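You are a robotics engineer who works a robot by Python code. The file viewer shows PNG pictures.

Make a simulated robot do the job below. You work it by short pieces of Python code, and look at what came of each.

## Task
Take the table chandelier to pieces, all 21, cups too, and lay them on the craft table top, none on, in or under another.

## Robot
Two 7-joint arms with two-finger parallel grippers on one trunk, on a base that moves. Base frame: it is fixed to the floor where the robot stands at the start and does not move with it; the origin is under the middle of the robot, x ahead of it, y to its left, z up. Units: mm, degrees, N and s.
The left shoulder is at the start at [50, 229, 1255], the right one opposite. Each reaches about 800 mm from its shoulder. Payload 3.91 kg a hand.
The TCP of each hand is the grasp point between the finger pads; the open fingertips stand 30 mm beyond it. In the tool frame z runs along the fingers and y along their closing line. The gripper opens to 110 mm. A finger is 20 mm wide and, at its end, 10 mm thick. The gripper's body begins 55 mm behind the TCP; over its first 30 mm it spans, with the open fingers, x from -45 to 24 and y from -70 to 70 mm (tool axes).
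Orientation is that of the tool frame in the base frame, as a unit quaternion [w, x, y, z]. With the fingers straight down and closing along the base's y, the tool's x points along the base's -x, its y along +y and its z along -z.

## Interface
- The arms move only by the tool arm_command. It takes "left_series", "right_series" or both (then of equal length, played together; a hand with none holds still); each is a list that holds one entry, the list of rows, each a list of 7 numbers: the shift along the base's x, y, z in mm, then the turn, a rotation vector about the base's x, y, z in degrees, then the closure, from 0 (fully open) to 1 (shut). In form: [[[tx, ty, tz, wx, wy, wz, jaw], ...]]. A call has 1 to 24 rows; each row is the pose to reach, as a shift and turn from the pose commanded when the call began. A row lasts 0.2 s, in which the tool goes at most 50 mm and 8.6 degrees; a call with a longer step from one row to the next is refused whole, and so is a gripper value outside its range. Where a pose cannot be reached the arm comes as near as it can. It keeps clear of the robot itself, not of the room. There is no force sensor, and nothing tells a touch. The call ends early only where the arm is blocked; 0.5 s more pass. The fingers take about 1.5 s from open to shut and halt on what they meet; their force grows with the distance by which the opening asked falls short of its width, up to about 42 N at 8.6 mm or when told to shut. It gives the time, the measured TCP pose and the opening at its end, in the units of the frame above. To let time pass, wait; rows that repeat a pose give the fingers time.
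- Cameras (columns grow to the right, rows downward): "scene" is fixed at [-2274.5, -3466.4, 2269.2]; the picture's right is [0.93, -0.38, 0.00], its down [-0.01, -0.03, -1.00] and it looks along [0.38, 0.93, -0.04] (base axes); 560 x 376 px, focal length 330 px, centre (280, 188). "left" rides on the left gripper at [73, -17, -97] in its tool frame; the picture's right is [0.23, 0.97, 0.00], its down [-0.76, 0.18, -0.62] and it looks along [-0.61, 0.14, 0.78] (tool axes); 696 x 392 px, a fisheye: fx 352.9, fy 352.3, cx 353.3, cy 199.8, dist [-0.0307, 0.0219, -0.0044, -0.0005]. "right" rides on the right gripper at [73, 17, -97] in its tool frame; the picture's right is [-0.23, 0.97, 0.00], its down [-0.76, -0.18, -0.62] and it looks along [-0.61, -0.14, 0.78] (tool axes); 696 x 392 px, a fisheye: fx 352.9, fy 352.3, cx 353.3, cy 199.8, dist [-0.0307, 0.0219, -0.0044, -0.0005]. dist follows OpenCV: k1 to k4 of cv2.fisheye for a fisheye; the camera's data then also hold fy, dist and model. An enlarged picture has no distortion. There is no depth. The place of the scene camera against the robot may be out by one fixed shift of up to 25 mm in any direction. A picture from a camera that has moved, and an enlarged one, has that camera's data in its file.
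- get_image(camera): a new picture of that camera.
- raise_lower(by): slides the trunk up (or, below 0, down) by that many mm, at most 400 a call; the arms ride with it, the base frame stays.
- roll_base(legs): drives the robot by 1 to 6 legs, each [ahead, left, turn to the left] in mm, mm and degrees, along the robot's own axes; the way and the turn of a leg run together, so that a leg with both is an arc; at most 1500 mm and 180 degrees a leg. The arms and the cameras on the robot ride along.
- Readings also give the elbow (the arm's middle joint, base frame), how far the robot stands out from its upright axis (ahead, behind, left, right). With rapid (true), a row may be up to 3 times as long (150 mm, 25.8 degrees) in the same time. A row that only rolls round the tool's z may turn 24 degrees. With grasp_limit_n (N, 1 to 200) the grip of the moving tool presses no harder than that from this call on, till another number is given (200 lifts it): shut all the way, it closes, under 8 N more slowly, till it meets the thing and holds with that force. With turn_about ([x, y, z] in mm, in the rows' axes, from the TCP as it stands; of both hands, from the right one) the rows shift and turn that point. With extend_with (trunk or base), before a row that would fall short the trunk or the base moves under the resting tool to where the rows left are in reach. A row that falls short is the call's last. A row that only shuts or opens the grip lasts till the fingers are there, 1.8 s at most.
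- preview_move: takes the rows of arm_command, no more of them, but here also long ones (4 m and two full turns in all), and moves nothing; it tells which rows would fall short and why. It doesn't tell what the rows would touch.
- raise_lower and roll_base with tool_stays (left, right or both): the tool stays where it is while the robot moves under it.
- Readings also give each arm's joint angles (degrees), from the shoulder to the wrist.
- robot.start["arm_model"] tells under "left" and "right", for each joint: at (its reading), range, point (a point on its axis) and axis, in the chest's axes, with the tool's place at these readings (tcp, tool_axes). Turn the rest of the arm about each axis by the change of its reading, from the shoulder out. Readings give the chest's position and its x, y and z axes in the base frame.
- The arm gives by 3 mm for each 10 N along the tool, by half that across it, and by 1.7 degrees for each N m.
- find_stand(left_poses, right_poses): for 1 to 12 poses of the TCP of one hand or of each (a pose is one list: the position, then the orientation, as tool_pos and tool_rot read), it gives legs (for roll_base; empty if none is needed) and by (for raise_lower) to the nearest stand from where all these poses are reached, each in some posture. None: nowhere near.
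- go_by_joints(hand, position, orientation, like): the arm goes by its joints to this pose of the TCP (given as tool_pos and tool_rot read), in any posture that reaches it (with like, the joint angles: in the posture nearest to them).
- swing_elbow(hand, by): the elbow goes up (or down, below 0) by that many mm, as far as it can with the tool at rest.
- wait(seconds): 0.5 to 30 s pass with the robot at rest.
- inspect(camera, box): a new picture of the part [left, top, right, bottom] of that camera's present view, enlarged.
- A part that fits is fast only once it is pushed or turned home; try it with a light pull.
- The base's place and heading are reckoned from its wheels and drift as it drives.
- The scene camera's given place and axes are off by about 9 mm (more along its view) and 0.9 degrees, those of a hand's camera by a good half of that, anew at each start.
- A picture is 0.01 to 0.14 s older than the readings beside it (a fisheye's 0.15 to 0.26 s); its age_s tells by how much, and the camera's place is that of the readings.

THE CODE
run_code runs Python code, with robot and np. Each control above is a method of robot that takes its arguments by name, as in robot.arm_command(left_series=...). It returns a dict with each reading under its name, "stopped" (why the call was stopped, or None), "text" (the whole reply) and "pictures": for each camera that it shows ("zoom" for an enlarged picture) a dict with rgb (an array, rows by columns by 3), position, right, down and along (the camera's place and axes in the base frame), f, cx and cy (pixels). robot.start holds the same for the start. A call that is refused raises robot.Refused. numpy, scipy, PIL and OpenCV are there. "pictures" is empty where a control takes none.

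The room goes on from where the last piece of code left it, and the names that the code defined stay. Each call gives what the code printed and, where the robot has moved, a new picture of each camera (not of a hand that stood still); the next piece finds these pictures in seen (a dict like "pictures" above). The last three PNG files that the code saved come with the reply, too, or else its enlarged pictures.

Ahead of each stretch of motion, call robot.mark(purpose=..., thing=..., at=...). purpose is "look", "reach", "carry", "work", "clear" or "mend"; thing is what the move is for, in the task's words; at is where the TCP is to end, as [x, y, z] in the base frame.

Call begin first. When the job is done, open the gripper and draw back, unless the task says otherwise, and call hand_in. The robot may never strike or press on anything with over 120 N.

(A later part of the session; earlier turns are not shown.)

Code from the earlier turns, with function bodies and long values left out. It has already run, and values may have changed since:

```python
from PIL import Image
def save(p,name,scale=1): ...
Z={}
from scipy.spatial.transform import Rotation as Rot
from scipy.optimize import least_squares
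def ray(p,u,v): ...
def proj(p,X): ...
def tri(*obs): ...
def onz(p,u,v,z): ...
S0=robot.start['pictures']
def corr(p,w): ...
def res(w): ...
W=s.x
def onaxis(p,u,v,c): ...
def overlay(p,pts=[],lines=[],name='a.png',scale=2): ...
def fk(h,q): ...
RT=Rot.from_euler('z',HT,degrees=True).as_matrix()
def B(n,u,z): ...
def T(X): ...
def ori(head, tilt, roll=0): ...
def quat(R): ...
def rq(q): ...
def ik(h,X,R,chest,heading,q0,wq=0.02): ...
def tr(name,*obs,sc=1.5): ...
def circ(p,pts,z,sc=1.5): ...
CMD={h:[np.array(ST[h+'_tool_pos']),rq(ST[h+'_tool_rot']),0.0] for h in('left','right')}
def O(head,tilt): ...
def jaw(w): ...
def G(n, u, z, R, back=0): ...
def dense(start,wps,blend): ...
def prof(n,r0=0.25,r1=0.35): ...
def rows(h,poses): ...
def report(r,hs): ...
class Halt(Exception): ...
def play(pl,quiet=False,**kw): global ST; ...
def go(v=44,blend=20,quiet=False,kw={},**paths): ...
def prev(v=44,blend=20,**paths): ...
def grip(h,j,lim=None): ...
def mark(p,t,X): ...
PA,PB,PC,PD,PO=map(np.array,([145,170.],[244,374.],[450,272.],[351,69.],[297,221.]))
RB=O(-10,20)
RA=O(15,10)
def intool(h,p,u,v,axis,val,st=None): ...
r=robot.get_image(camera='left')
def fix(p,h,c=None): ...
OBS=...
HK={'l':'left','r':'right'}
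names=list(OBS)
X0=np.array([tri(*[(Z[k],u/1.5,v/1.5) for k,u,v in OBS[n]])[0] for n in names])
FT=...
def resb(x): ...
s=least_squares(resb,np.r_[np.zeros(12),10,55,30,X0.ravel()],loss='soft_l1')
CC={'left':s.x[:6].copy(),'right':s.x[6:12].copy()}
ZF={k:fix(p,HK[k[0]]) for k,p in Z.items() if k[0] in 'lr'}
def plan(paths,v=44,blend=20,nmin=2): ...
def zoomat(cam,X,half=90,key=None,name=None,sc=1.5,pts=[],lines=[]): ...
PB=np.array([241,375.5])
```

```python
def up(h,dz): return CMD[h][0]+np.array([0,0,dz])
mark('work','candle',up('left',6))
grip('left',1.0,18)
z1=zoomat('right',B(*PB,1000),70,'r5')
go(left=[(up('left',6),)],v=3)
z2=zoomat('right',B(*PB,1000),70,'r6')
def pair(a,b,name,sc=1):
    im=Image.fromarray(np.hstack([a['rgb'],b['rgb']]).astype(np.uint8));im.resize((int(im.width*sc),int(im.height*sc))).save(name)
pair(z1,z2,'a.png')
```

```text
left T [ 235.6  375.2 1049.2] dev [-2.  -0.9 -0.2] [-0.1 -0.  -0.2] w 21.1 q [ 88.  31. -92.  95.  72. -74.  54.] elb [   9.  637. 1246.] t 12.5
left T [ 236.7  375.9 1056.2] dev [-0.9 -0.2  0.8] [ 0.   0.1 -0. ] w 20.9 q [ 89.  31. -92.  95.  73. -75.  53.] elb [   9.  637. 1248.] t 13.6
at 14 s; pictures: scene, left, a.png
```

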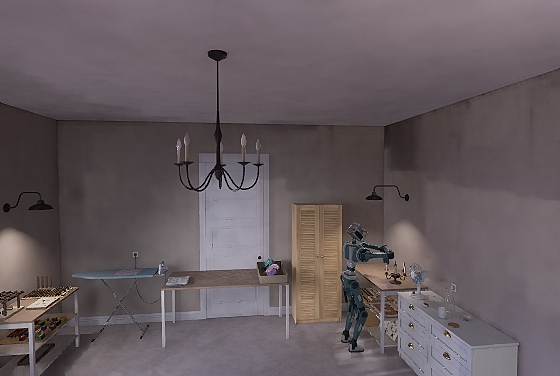

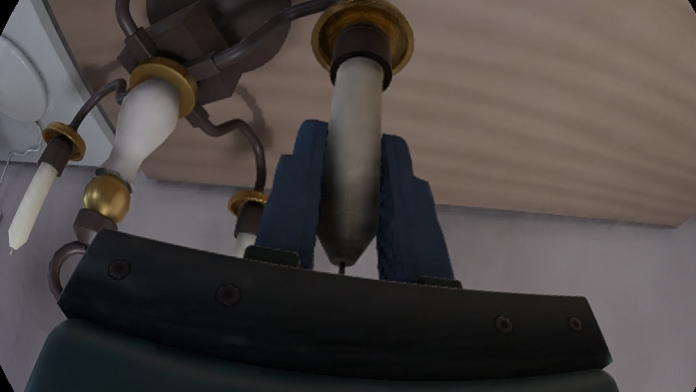

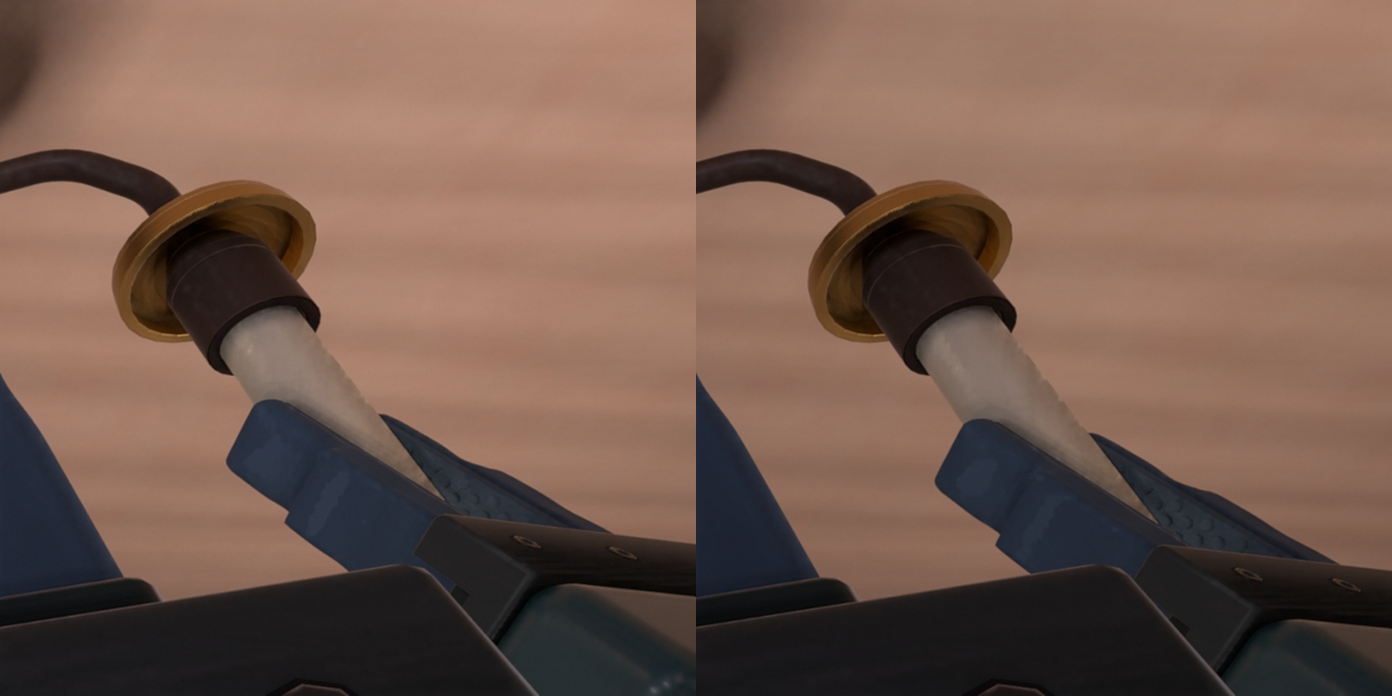

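```python
mark('carry','candle',up('left',44))
go(left=[(up('left',44),)],v=18)
zoomat('right',B(*PB,1000),70,'r7','a.png')
zoomat('left',B(*PB,1020),100,'l7','b.png')
```

```text
left T [ 237.3  375.9 1099.6] dev [-0.3 -0.2  0.2] [ 0.   0.1 -0. ] w 20.9 q [ 93.  31. -90.  95.  77. -79.  52.] elb [   9.  644. 1273.] t 15.0
at 15 s; pictures: scene, left, a.png, b.png
```

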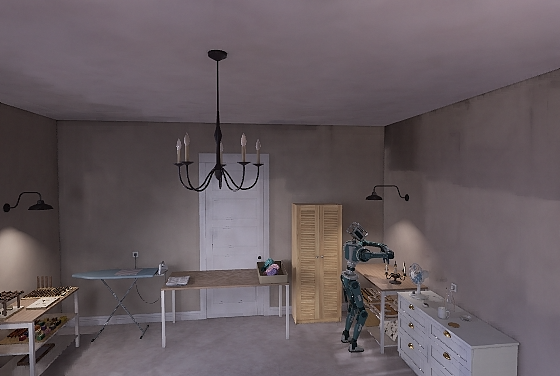

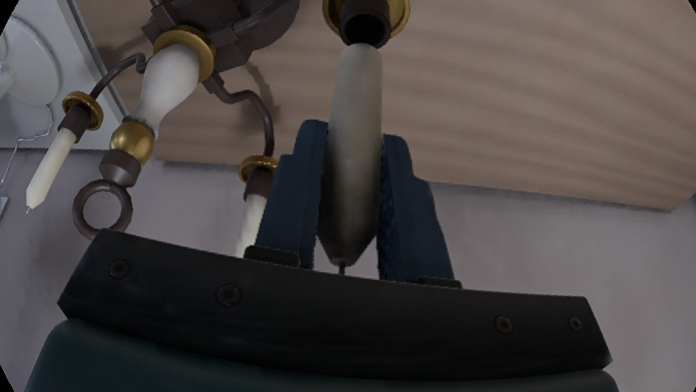

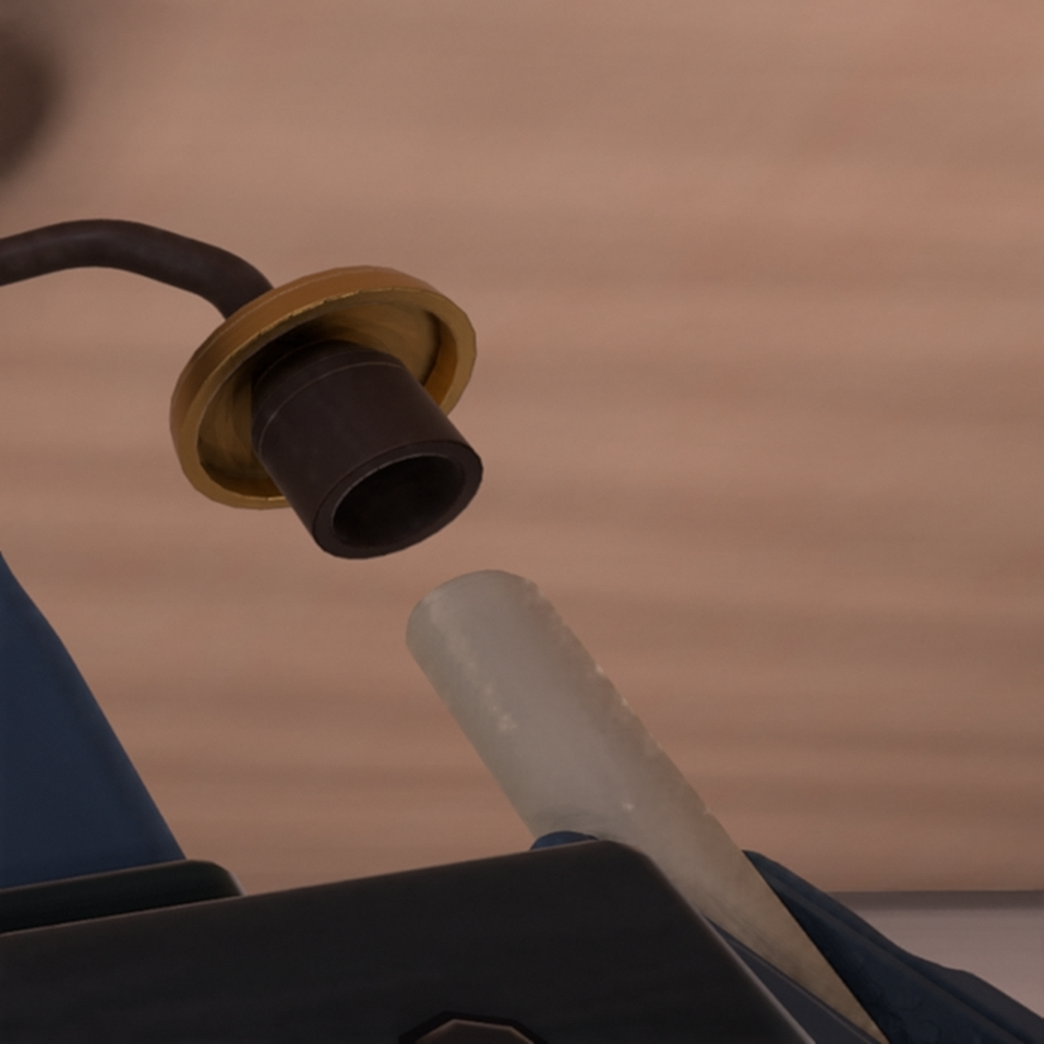

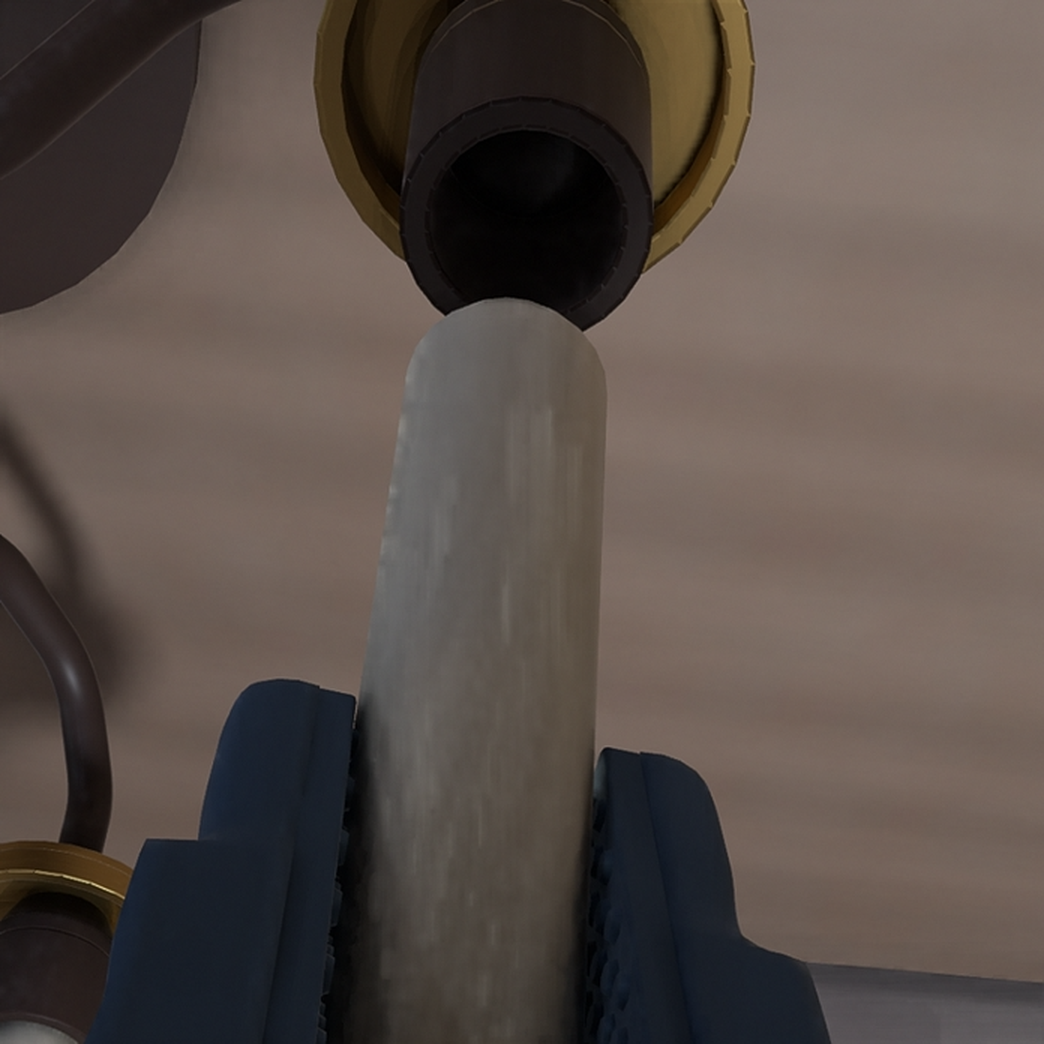

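```python
def circ3(views,z0,r=None,sc=1.5):
    def f(x):
        out=[]
        for k,pts in views.items():
            P=np.array([onz(ZF[k],u/sc,v/sc,x[2]) for u,v in pts]);out+=list(np.hypot(P[:,0]-x[0],P[:,1]-x[1])-x[3])
        return np.r_[out,(x[2]-z0)*0.003,[] if r is None else [(x[3]-r)*5]]
    k,pts=next(iter(views.items()));P=np.array([onz(ZF[k],u/sc,v/sc,z0) for u,v in pts]).mean(0)
    s=least_squares(f,[P[0],P[1],z0,r or 20]);return np.r_[T(s.x[:3]),s.x[3]],np.abs(s.fun).max().round(1)
cupv={'l7':[(401,225),(525,97),(653,215),(445,128),(612,128),(440,310),(620,305)],'r7':[(313,530),(350,470),(430,440),(483,470),(440,530),(360,558)]}
print('cup',circ3(cupv,985),circ3({'l7':cupv['l7']},985),circ3({'r7':cupv['r7']},985))
print('dish',circ3({'l7':[(314,70),(345,195),(754,65),(720,190),(660,258)],'r7':[(182,455),(220,355),(310,302),(400,288),(476,345),(230,503)]},953))
print('candle bottom',circ3({'l7':[(407,375),(445,317),(505,298),(565,316),(605,375)],'r7':[(407,630),(440,588),(485,571),(528,581)]},1010))
print('foot',circ3({'r3':[(387,570),(420,455),(680,352),(790,385),(870,470),(884,550),(440,710)],'l3c':[(642,140),(665,45),(990,70),(1040,140),(1000,440)],'l7':[(198,90),(150,220),(30,305)],'l4':[(285,120),(255,260),(150,338)]},817))
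print('shadow',tri((ZF['l2'],908/1.5,462/1.5),(ZF['r2'],797/1.5,302/1.5)),tri((ZF['l1'],820/1.5,498/1.5),(ZF['r1'],688/1.5,497/1.5)))
print('corner',tri((fix(S0['left'],'left'),156,45),(fix(S0['right'],'right'),320.5,107.5)))
overlay(fix(seen['left'],'left'),name='a.png')
```

```text
cup (array([240.9, 375.1, 987.5,  14.8]), np.float64(0.2)) (array([ 221.9,  375.5, 1019.5,   12.2]), np.float64(0.1)) (array([ 215.9,  348.2, 1015.2,   13. ]), np.float64(0.2))
dish (array([241. , 374. , 958.3,  27.8]), np.float64(0.9))
candle bottom (array([ 241.5,  374.5, 1016.1,   10.4]), np.float64(0.5))
foot (array([291.8, 225.5, 825.4,  78.6]), np.float64(2.4))
shadow (array([749.4,  87.7, 823.5]), [1.2, 1.2]) (array([743.6,  92.7, 831.8]), [0.2, 0.2])
corner (array([ 418. , -176.7,  821.3]), [0.5, 0.5])
at 15 s; pictures: a.png
```

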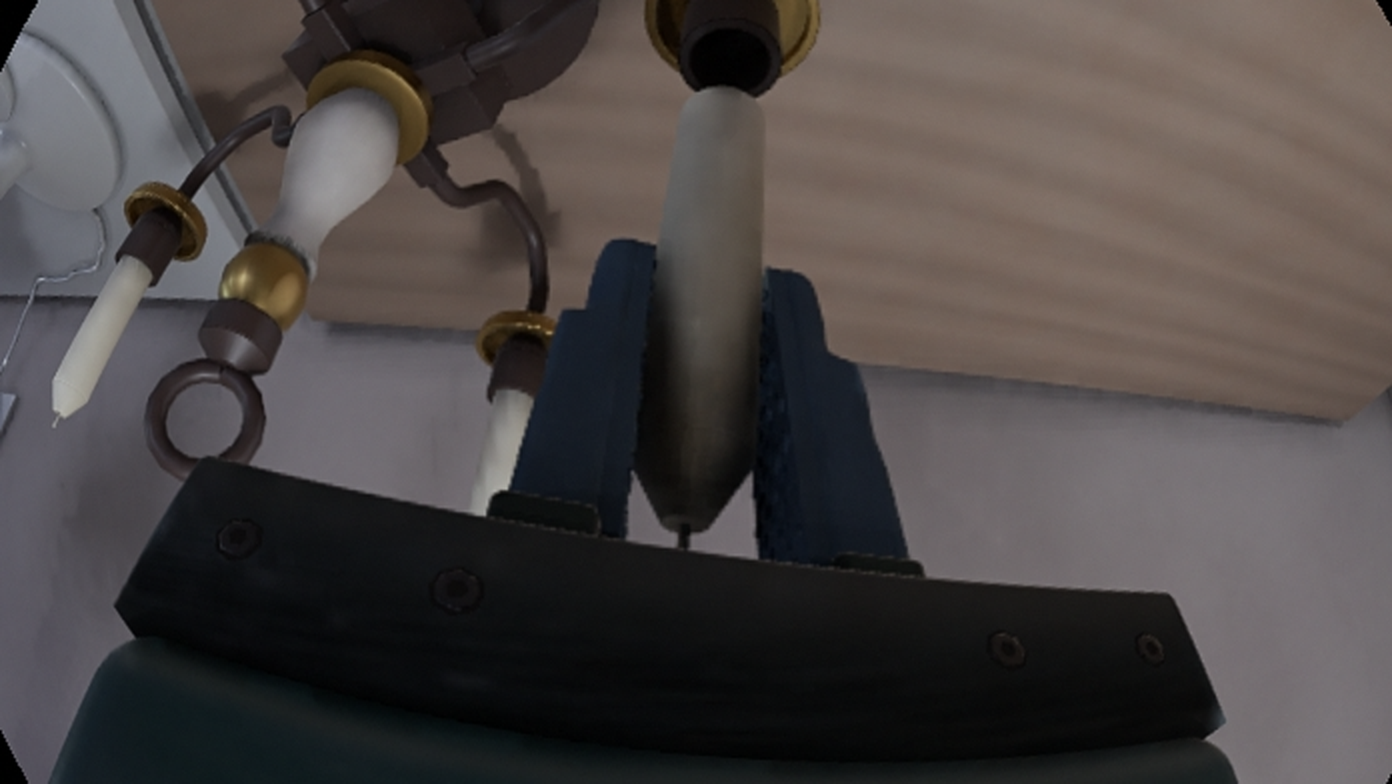

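```python
RP=O(0,20)
X=G(325,545,817+74,RP,10)
mark('carry','candle',X)
go(left=[(G(310,520,1075,RP,10),RP),(G(325,545,975,RP,10),),(X+[0,0,14],)],blend=35)
zoomat('left',B(325,545,840),70,'l8','a.png')
go(left=[(X,)],v=6)
zoomat('left',B(325,545,840),70,'l9','b.png')
```

```text
left T [321.2 542.7 915.3] dev [-0.3 -2.3  0.9] [0.1 0.2 0. ] w 20.9 q [ 74.  34. -93.  62.  73. -56.  31.] elb [  -8.  654. 1181.] t 17.6
left T [320.6 543.1 904.8] dev [-0.9 -1.9  4.4] [ 0.   0.1 -0.1] w 20.9 q [ 73.  34. -93.  61.  73. -55.  30.] elb [  -8.  651. 1180.] t 18.6
at 19 s; pictures: scene, left, a.png, b.png
```

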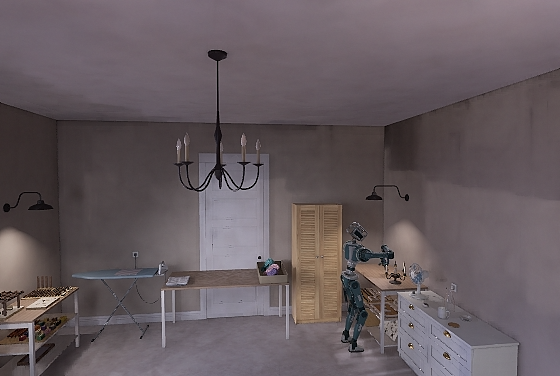

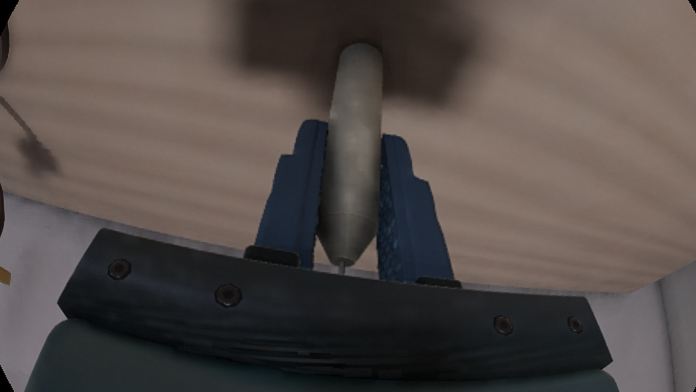

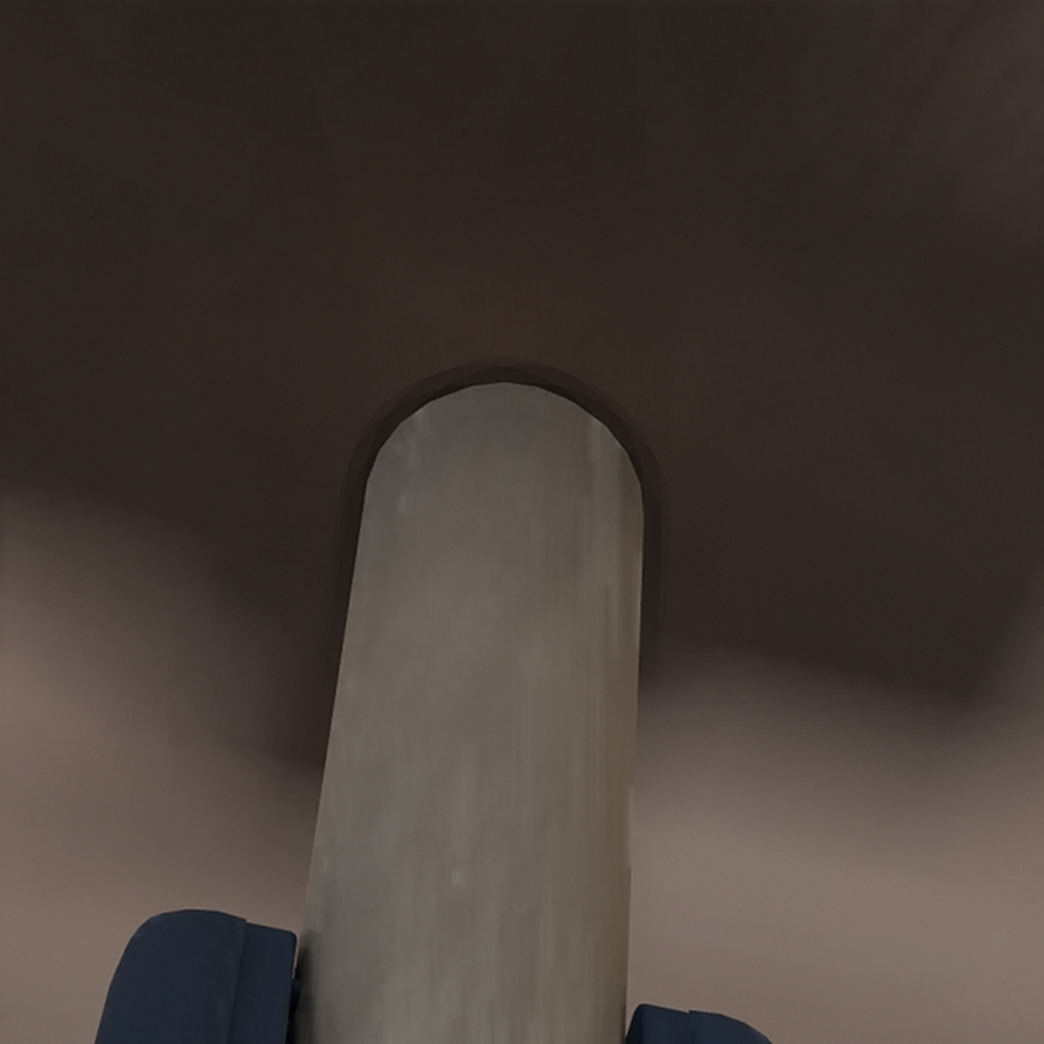

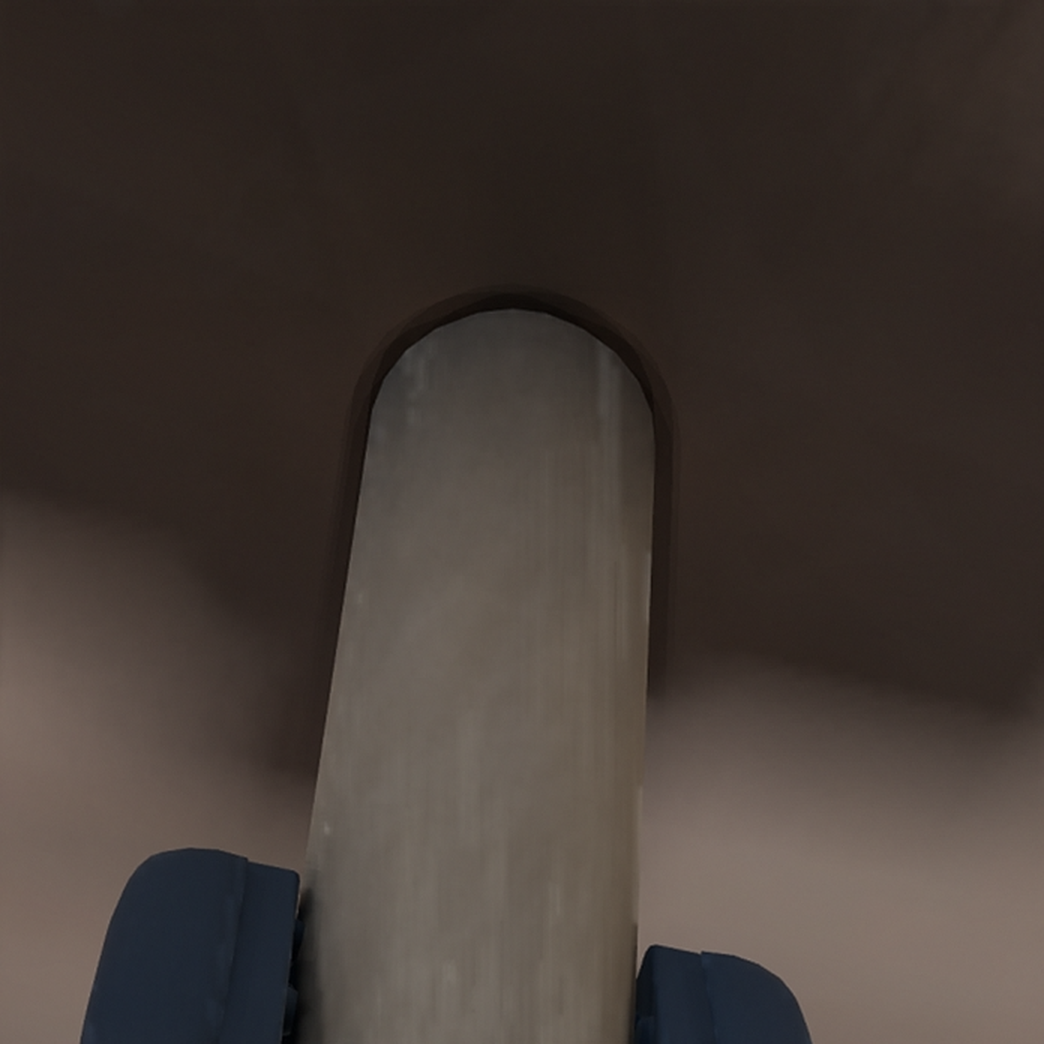

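```python
ZT=821.5
def release(h,w,dz=0):
    return play({h:[[CMD[h][0]+[0,0,dz],CMD[h][1],jaw(w)]]},quiet=True)
mark('clear','candle',up('left',75))
release('left',54)
PB=np.array([241.5,375.5])
X=G(*PB,977,RB,19)
mark('reach','cup',X)
go(left=[(up('left',75)+RT@[-12,0,0],),(G(260,450,1045,RB,19),),(G(*PB,1025,RB,19),RB),(X,)],blend=25)
zoomat('left',B(*PB,977),100,'l10','a.png',pts=[B(*PB,987.5)])
zoomat('right',B(*PB,980),60,'r10','b.png')
```

```text
left T [233.7 376.  997. ] dev [-1.4 -0.6  2.1] [ 0.  -0.1 -0.1] w 53.9 q [ 83.  31. -95.  94.  67. -70.  55.] elb [   8.  636. 1218.] t 21.9
at 22 s; pictures: scene, left, a.png, b.png
```

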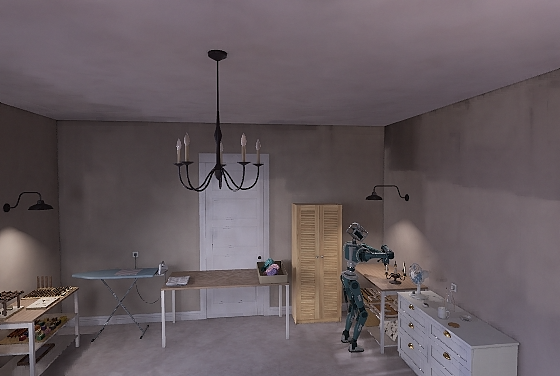

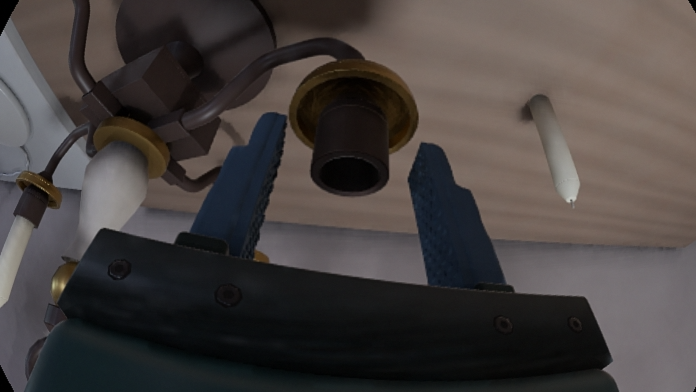

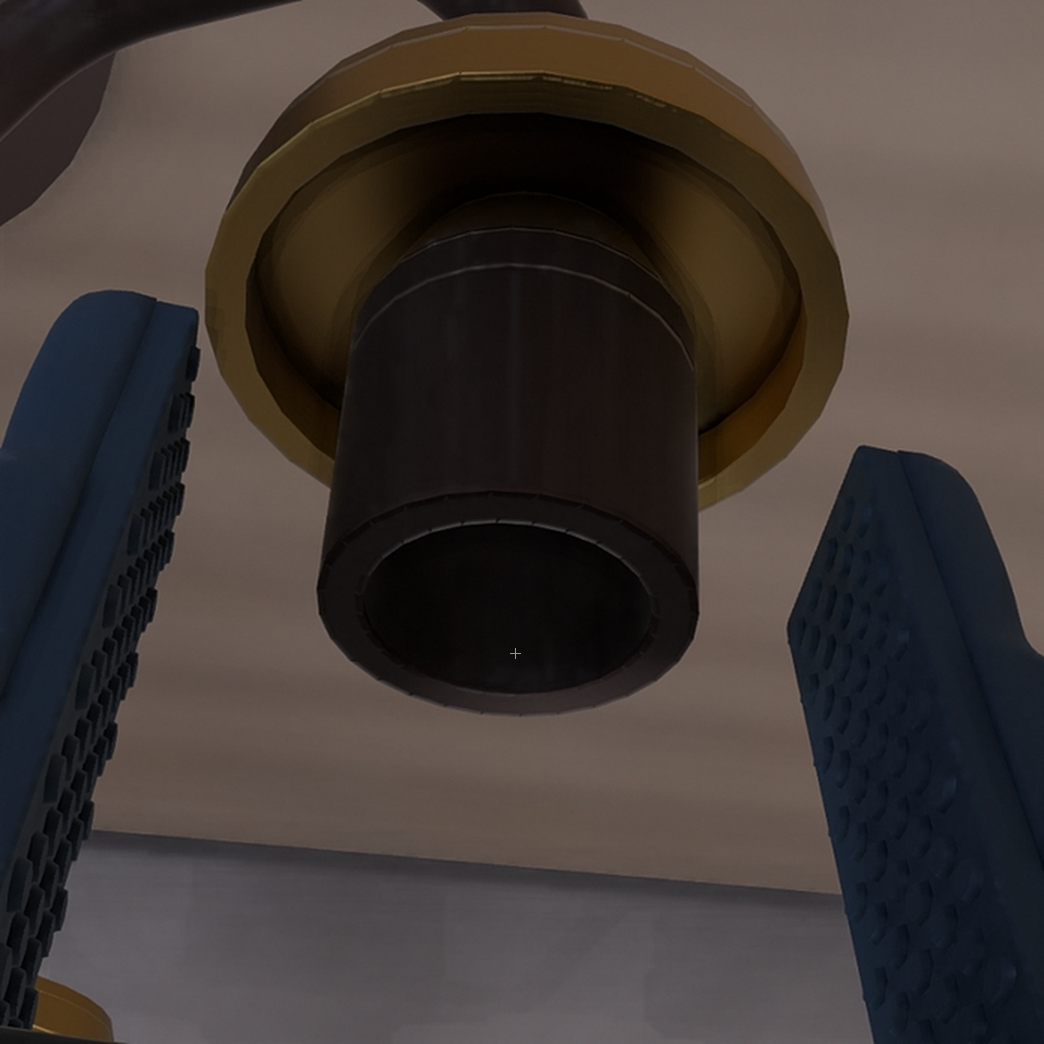

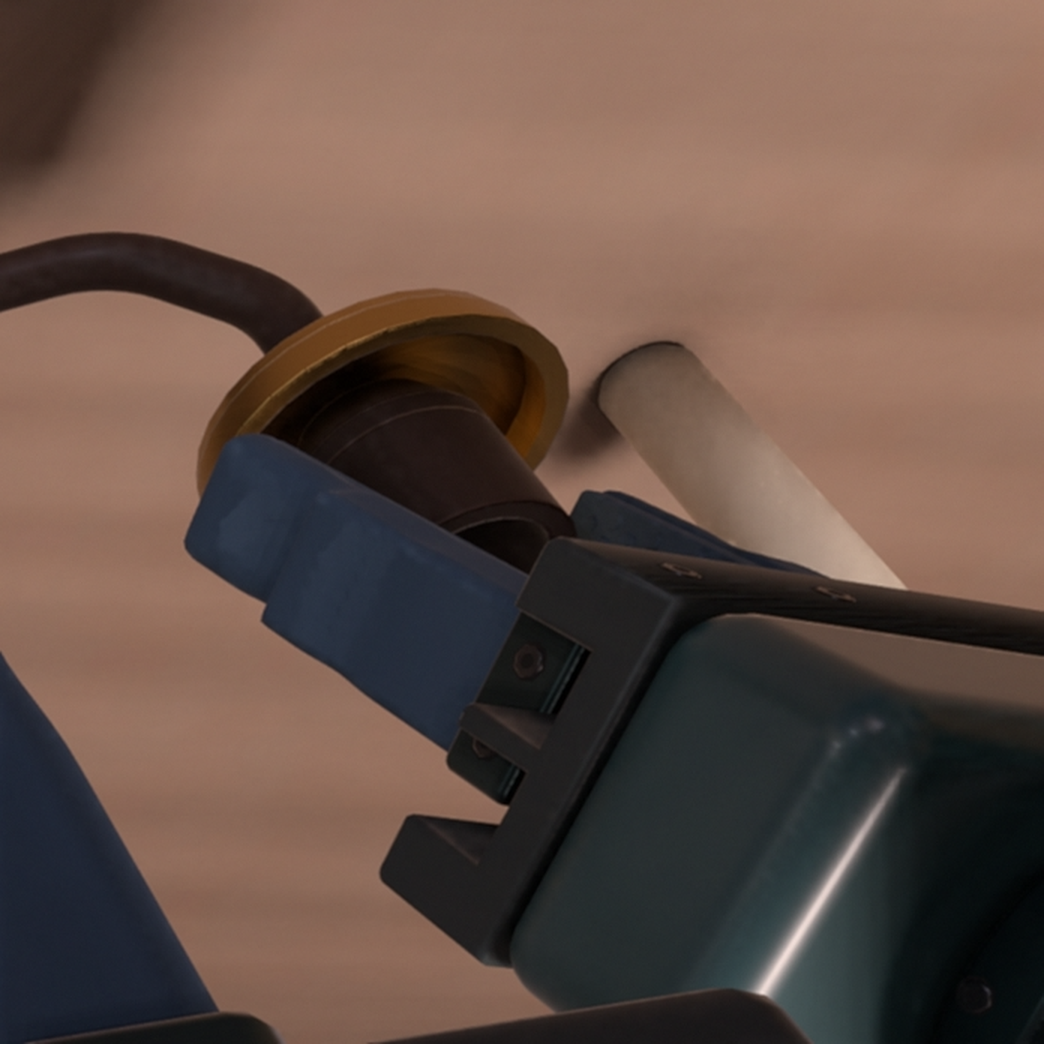

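```python
print(circ3({'l10':[(318,595),(400,510),(505,491),(620,515),(698,612),(640,690),(505,715),(375,675)]},985,14.8))
print(circ3({'l10':[(205,285),(300,137),(520,72),(740,140),(848,320),(780,455),(260,425)]},958,27.8))
z=zoomat('left',B(*PB,977),100,'l11')
print(np.abs(z['rgb'].astype(float)-Z['l10']['rgb']).mean(),z['position']-ZF['l10']['position'])
mark('work','cup',up('left',6))
grip('left',1.0,18)
z1=zoomat('right',B(*PB,980),70,'r11');z3=zoomat('left',B(*PB,977),100,'l12')
go(left=[(up('left',6),)],v=3)
z2=zoomat('right',B(*PB,980),70,'r12');z4=zoomat('left',B(*PB,977),100,'l13')
pair(z1,z2,'a.png');pair(z3,z4,'b.png')
```

```text
(array([239.3, 374.7, 985.3,  14.8]), np.float64(0.5))
(array([240.8, 373.7, 955.1,  27.8]), np.float64(0.5))
1.8148478442770952 [0. 0. 0.]
left T [234.  376.2 996.9] dev [-1.1 -0.4  2. ] [-0.1 -0.1 -0. ] w 29.8 q [ 83.  31. -95.  94.  67. -70.  55.] elb [   8.  639. 1217.] t 23.7
left T [234.3 375.1 998.1] dev [-0.8 -1.5 -2.8] [ 0.1  0.2 -0.1] w 29.3 q [ 84.  31. -95.  94.  68. -70.  55.] elb [  11.  638. 1218.] t 24.7
at 25 s; pictures: scene, left, a.png, b.png
```

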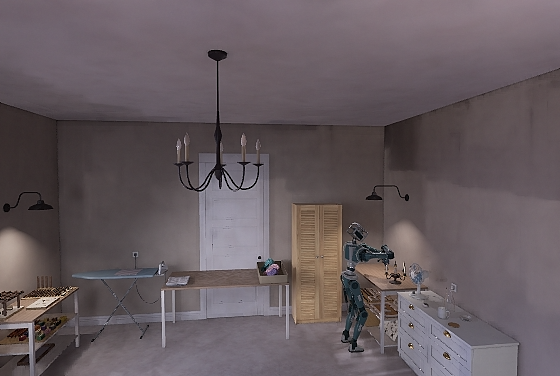

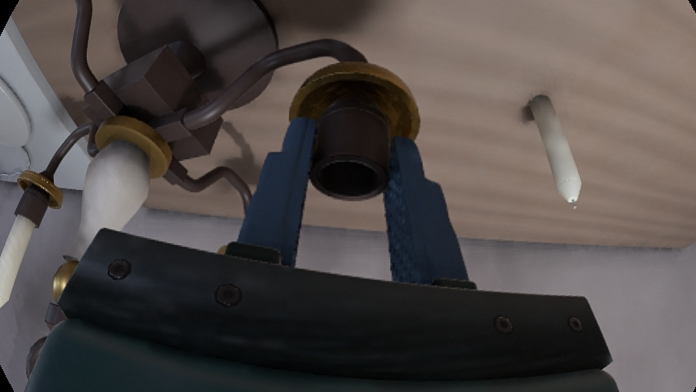

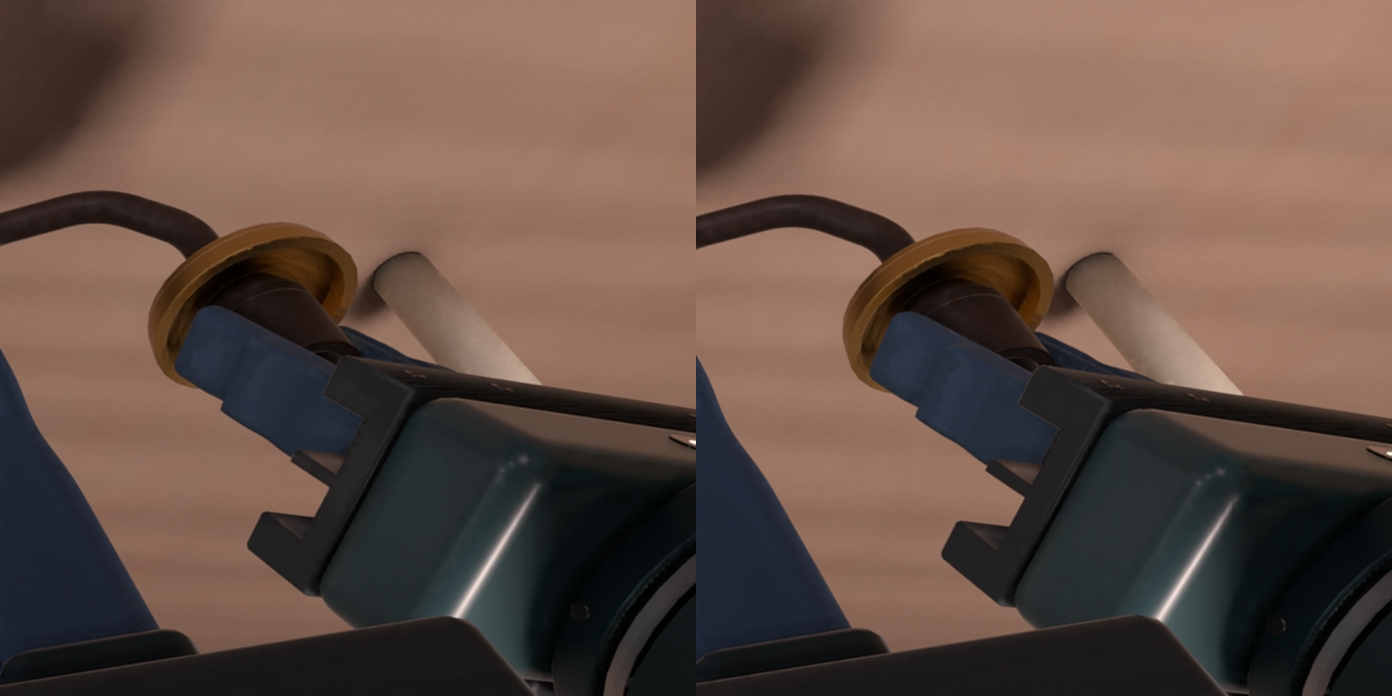

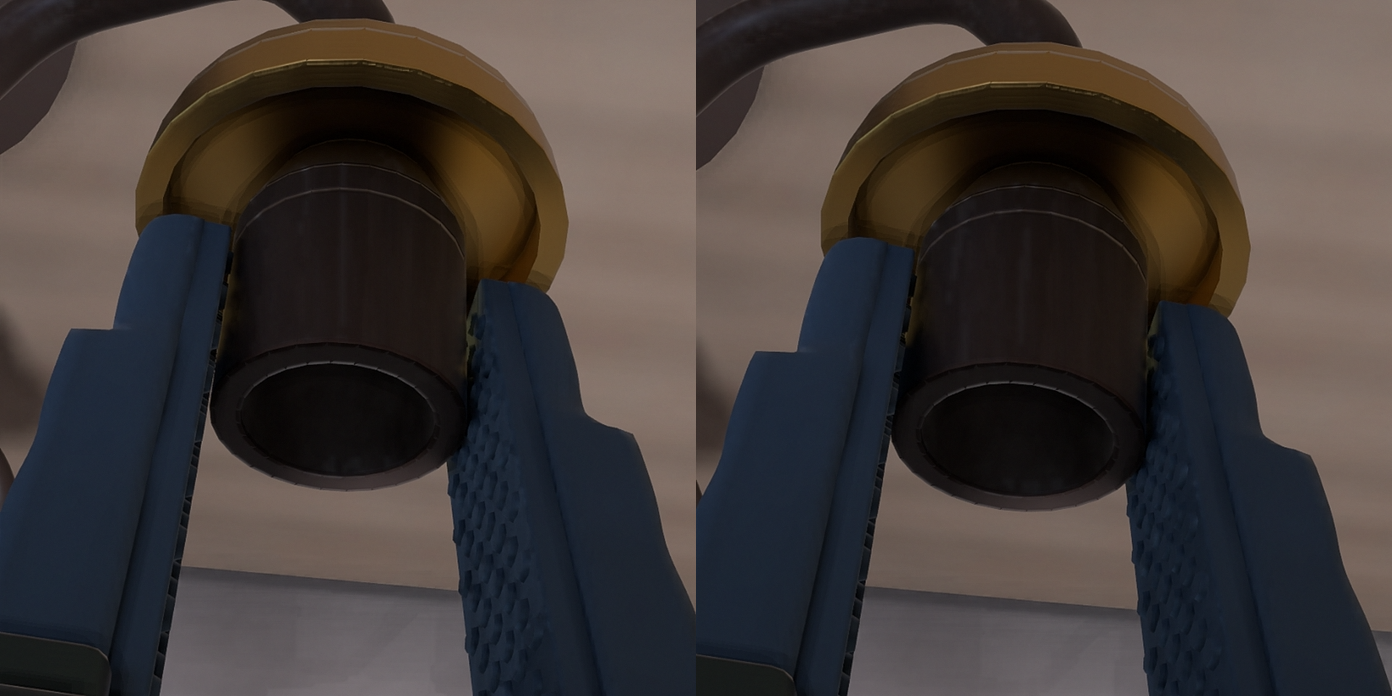

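```python
def twist(h,c,deg,dz=0,step=10):
    p0,R0,_=CMD[h];n=int(np.ceil(abs(deg)/step));w=[]
    for i in range(1,n+1):
        Rz=Rot.from_euler('z',deg*i/n,degrees=True);w.append((c+Rz.apply(p0-c)+[0,0,dz*i/n],Rz*R0))
    return w
cB=B(*PB,977)
mark('work','cup',up('left',-4))
go(left=twist('left',cB,30,-4),v=25,blend=3)
z2=zoomat('right',B(*PB,980),70,'r14');z5=zoomat('left',B(*PB,977),100,'l14')
pair(z1,z2,'a.png');pair(z4,z5,'b.png')
```

```text
left T [235.2 371.9 997.9] dev [-0.2 -1.3  1. ] [-0.2 -0.  -0.1] w 29.3 q [ 82.  25. -94.  90.  63. -81.  86.] elb [  21.  610. 1218.] t 26.7
at 27 s; pictures: scene, left, a.png, b.png
```

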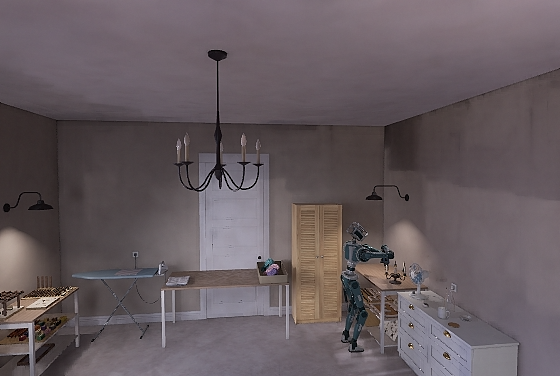

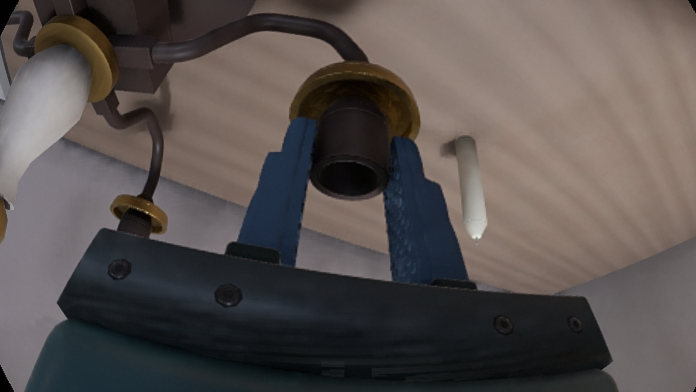

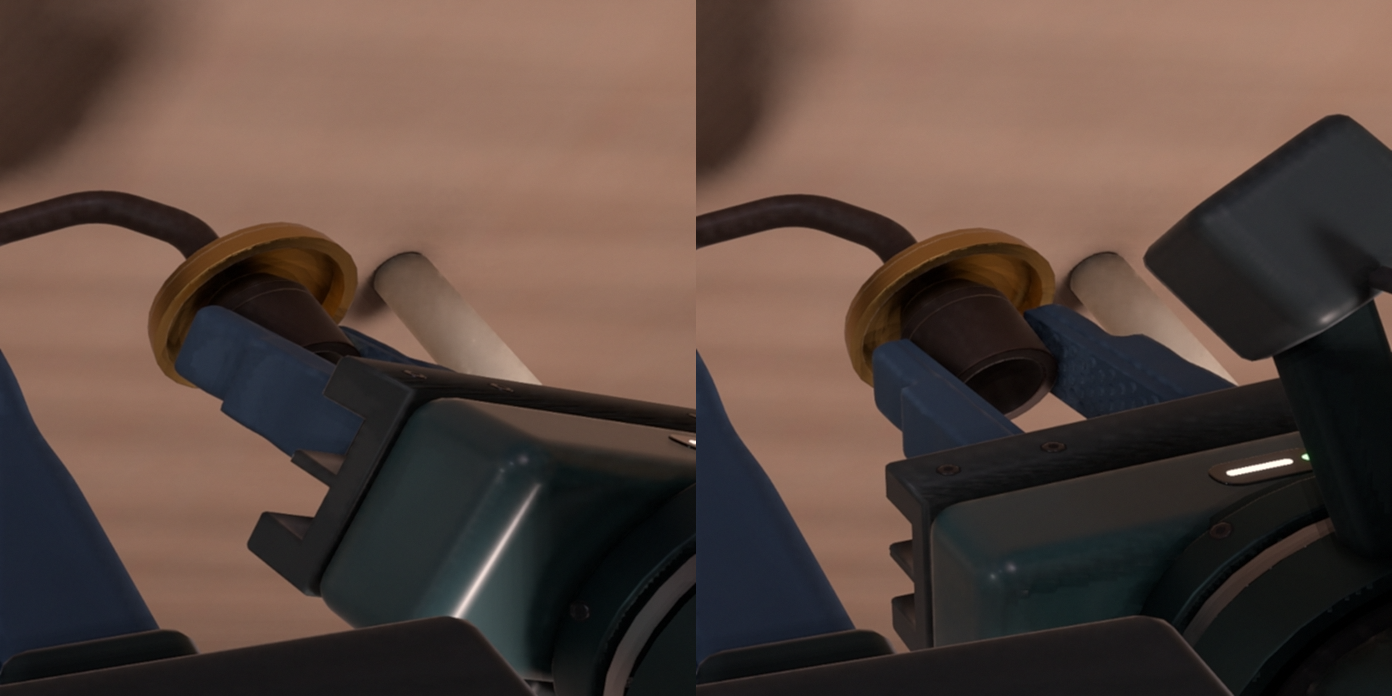

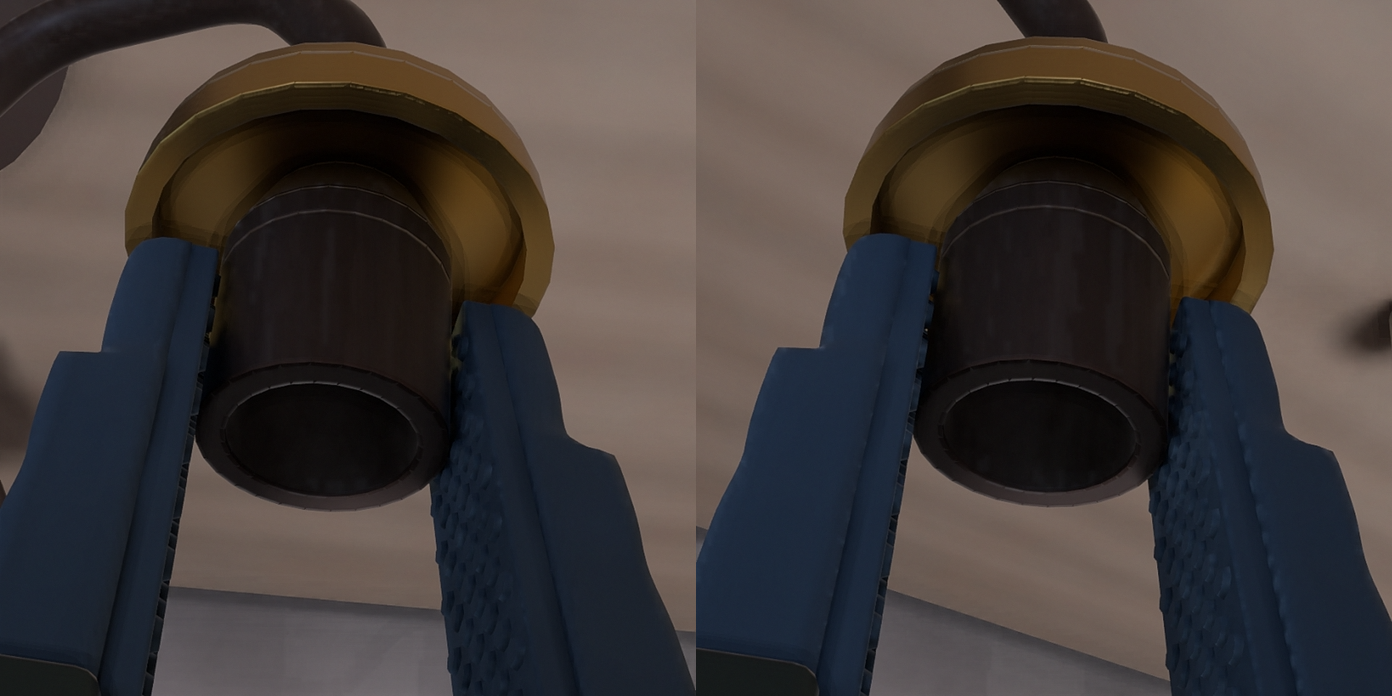

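```python
def fixzoom(cam,box,key=None):
    z=robot.inspect(camera=cam,box=box)['pictures']['zoom']
    if key:Z[key]=z;ZF[key]=fix(z,cam)
    return z
za=fixzoom('left',[280,50,425,195],'l15')
mark('work','cup',up('left',3))
go(left=twist('left',cB,52.5,3),v=32,blend=3)
robot.get_image(camera='left')
zb=fixzoom('left',[280,50,425,195],'l16')
def bright(z,g=0.6):
    return dict(rgb=(255*(z['rgb']/255.)**g))
pair(bright(za),bright(zb),'a.png')
z2=zoomat('right',B(*PB,980),70,'r16','b.png')
```

```text
left T [239.1 368.7 998.3] dev [-0.4 -0.6 -1.6] [-0.2 -0.  -0.3] w 29.3 q [ 81.  13. -91.  74.  68. -98. 130.] elb [  44.  552. 1209.] t 29.7
at 30 s; pictures: scene, left, a.png, b.png
```

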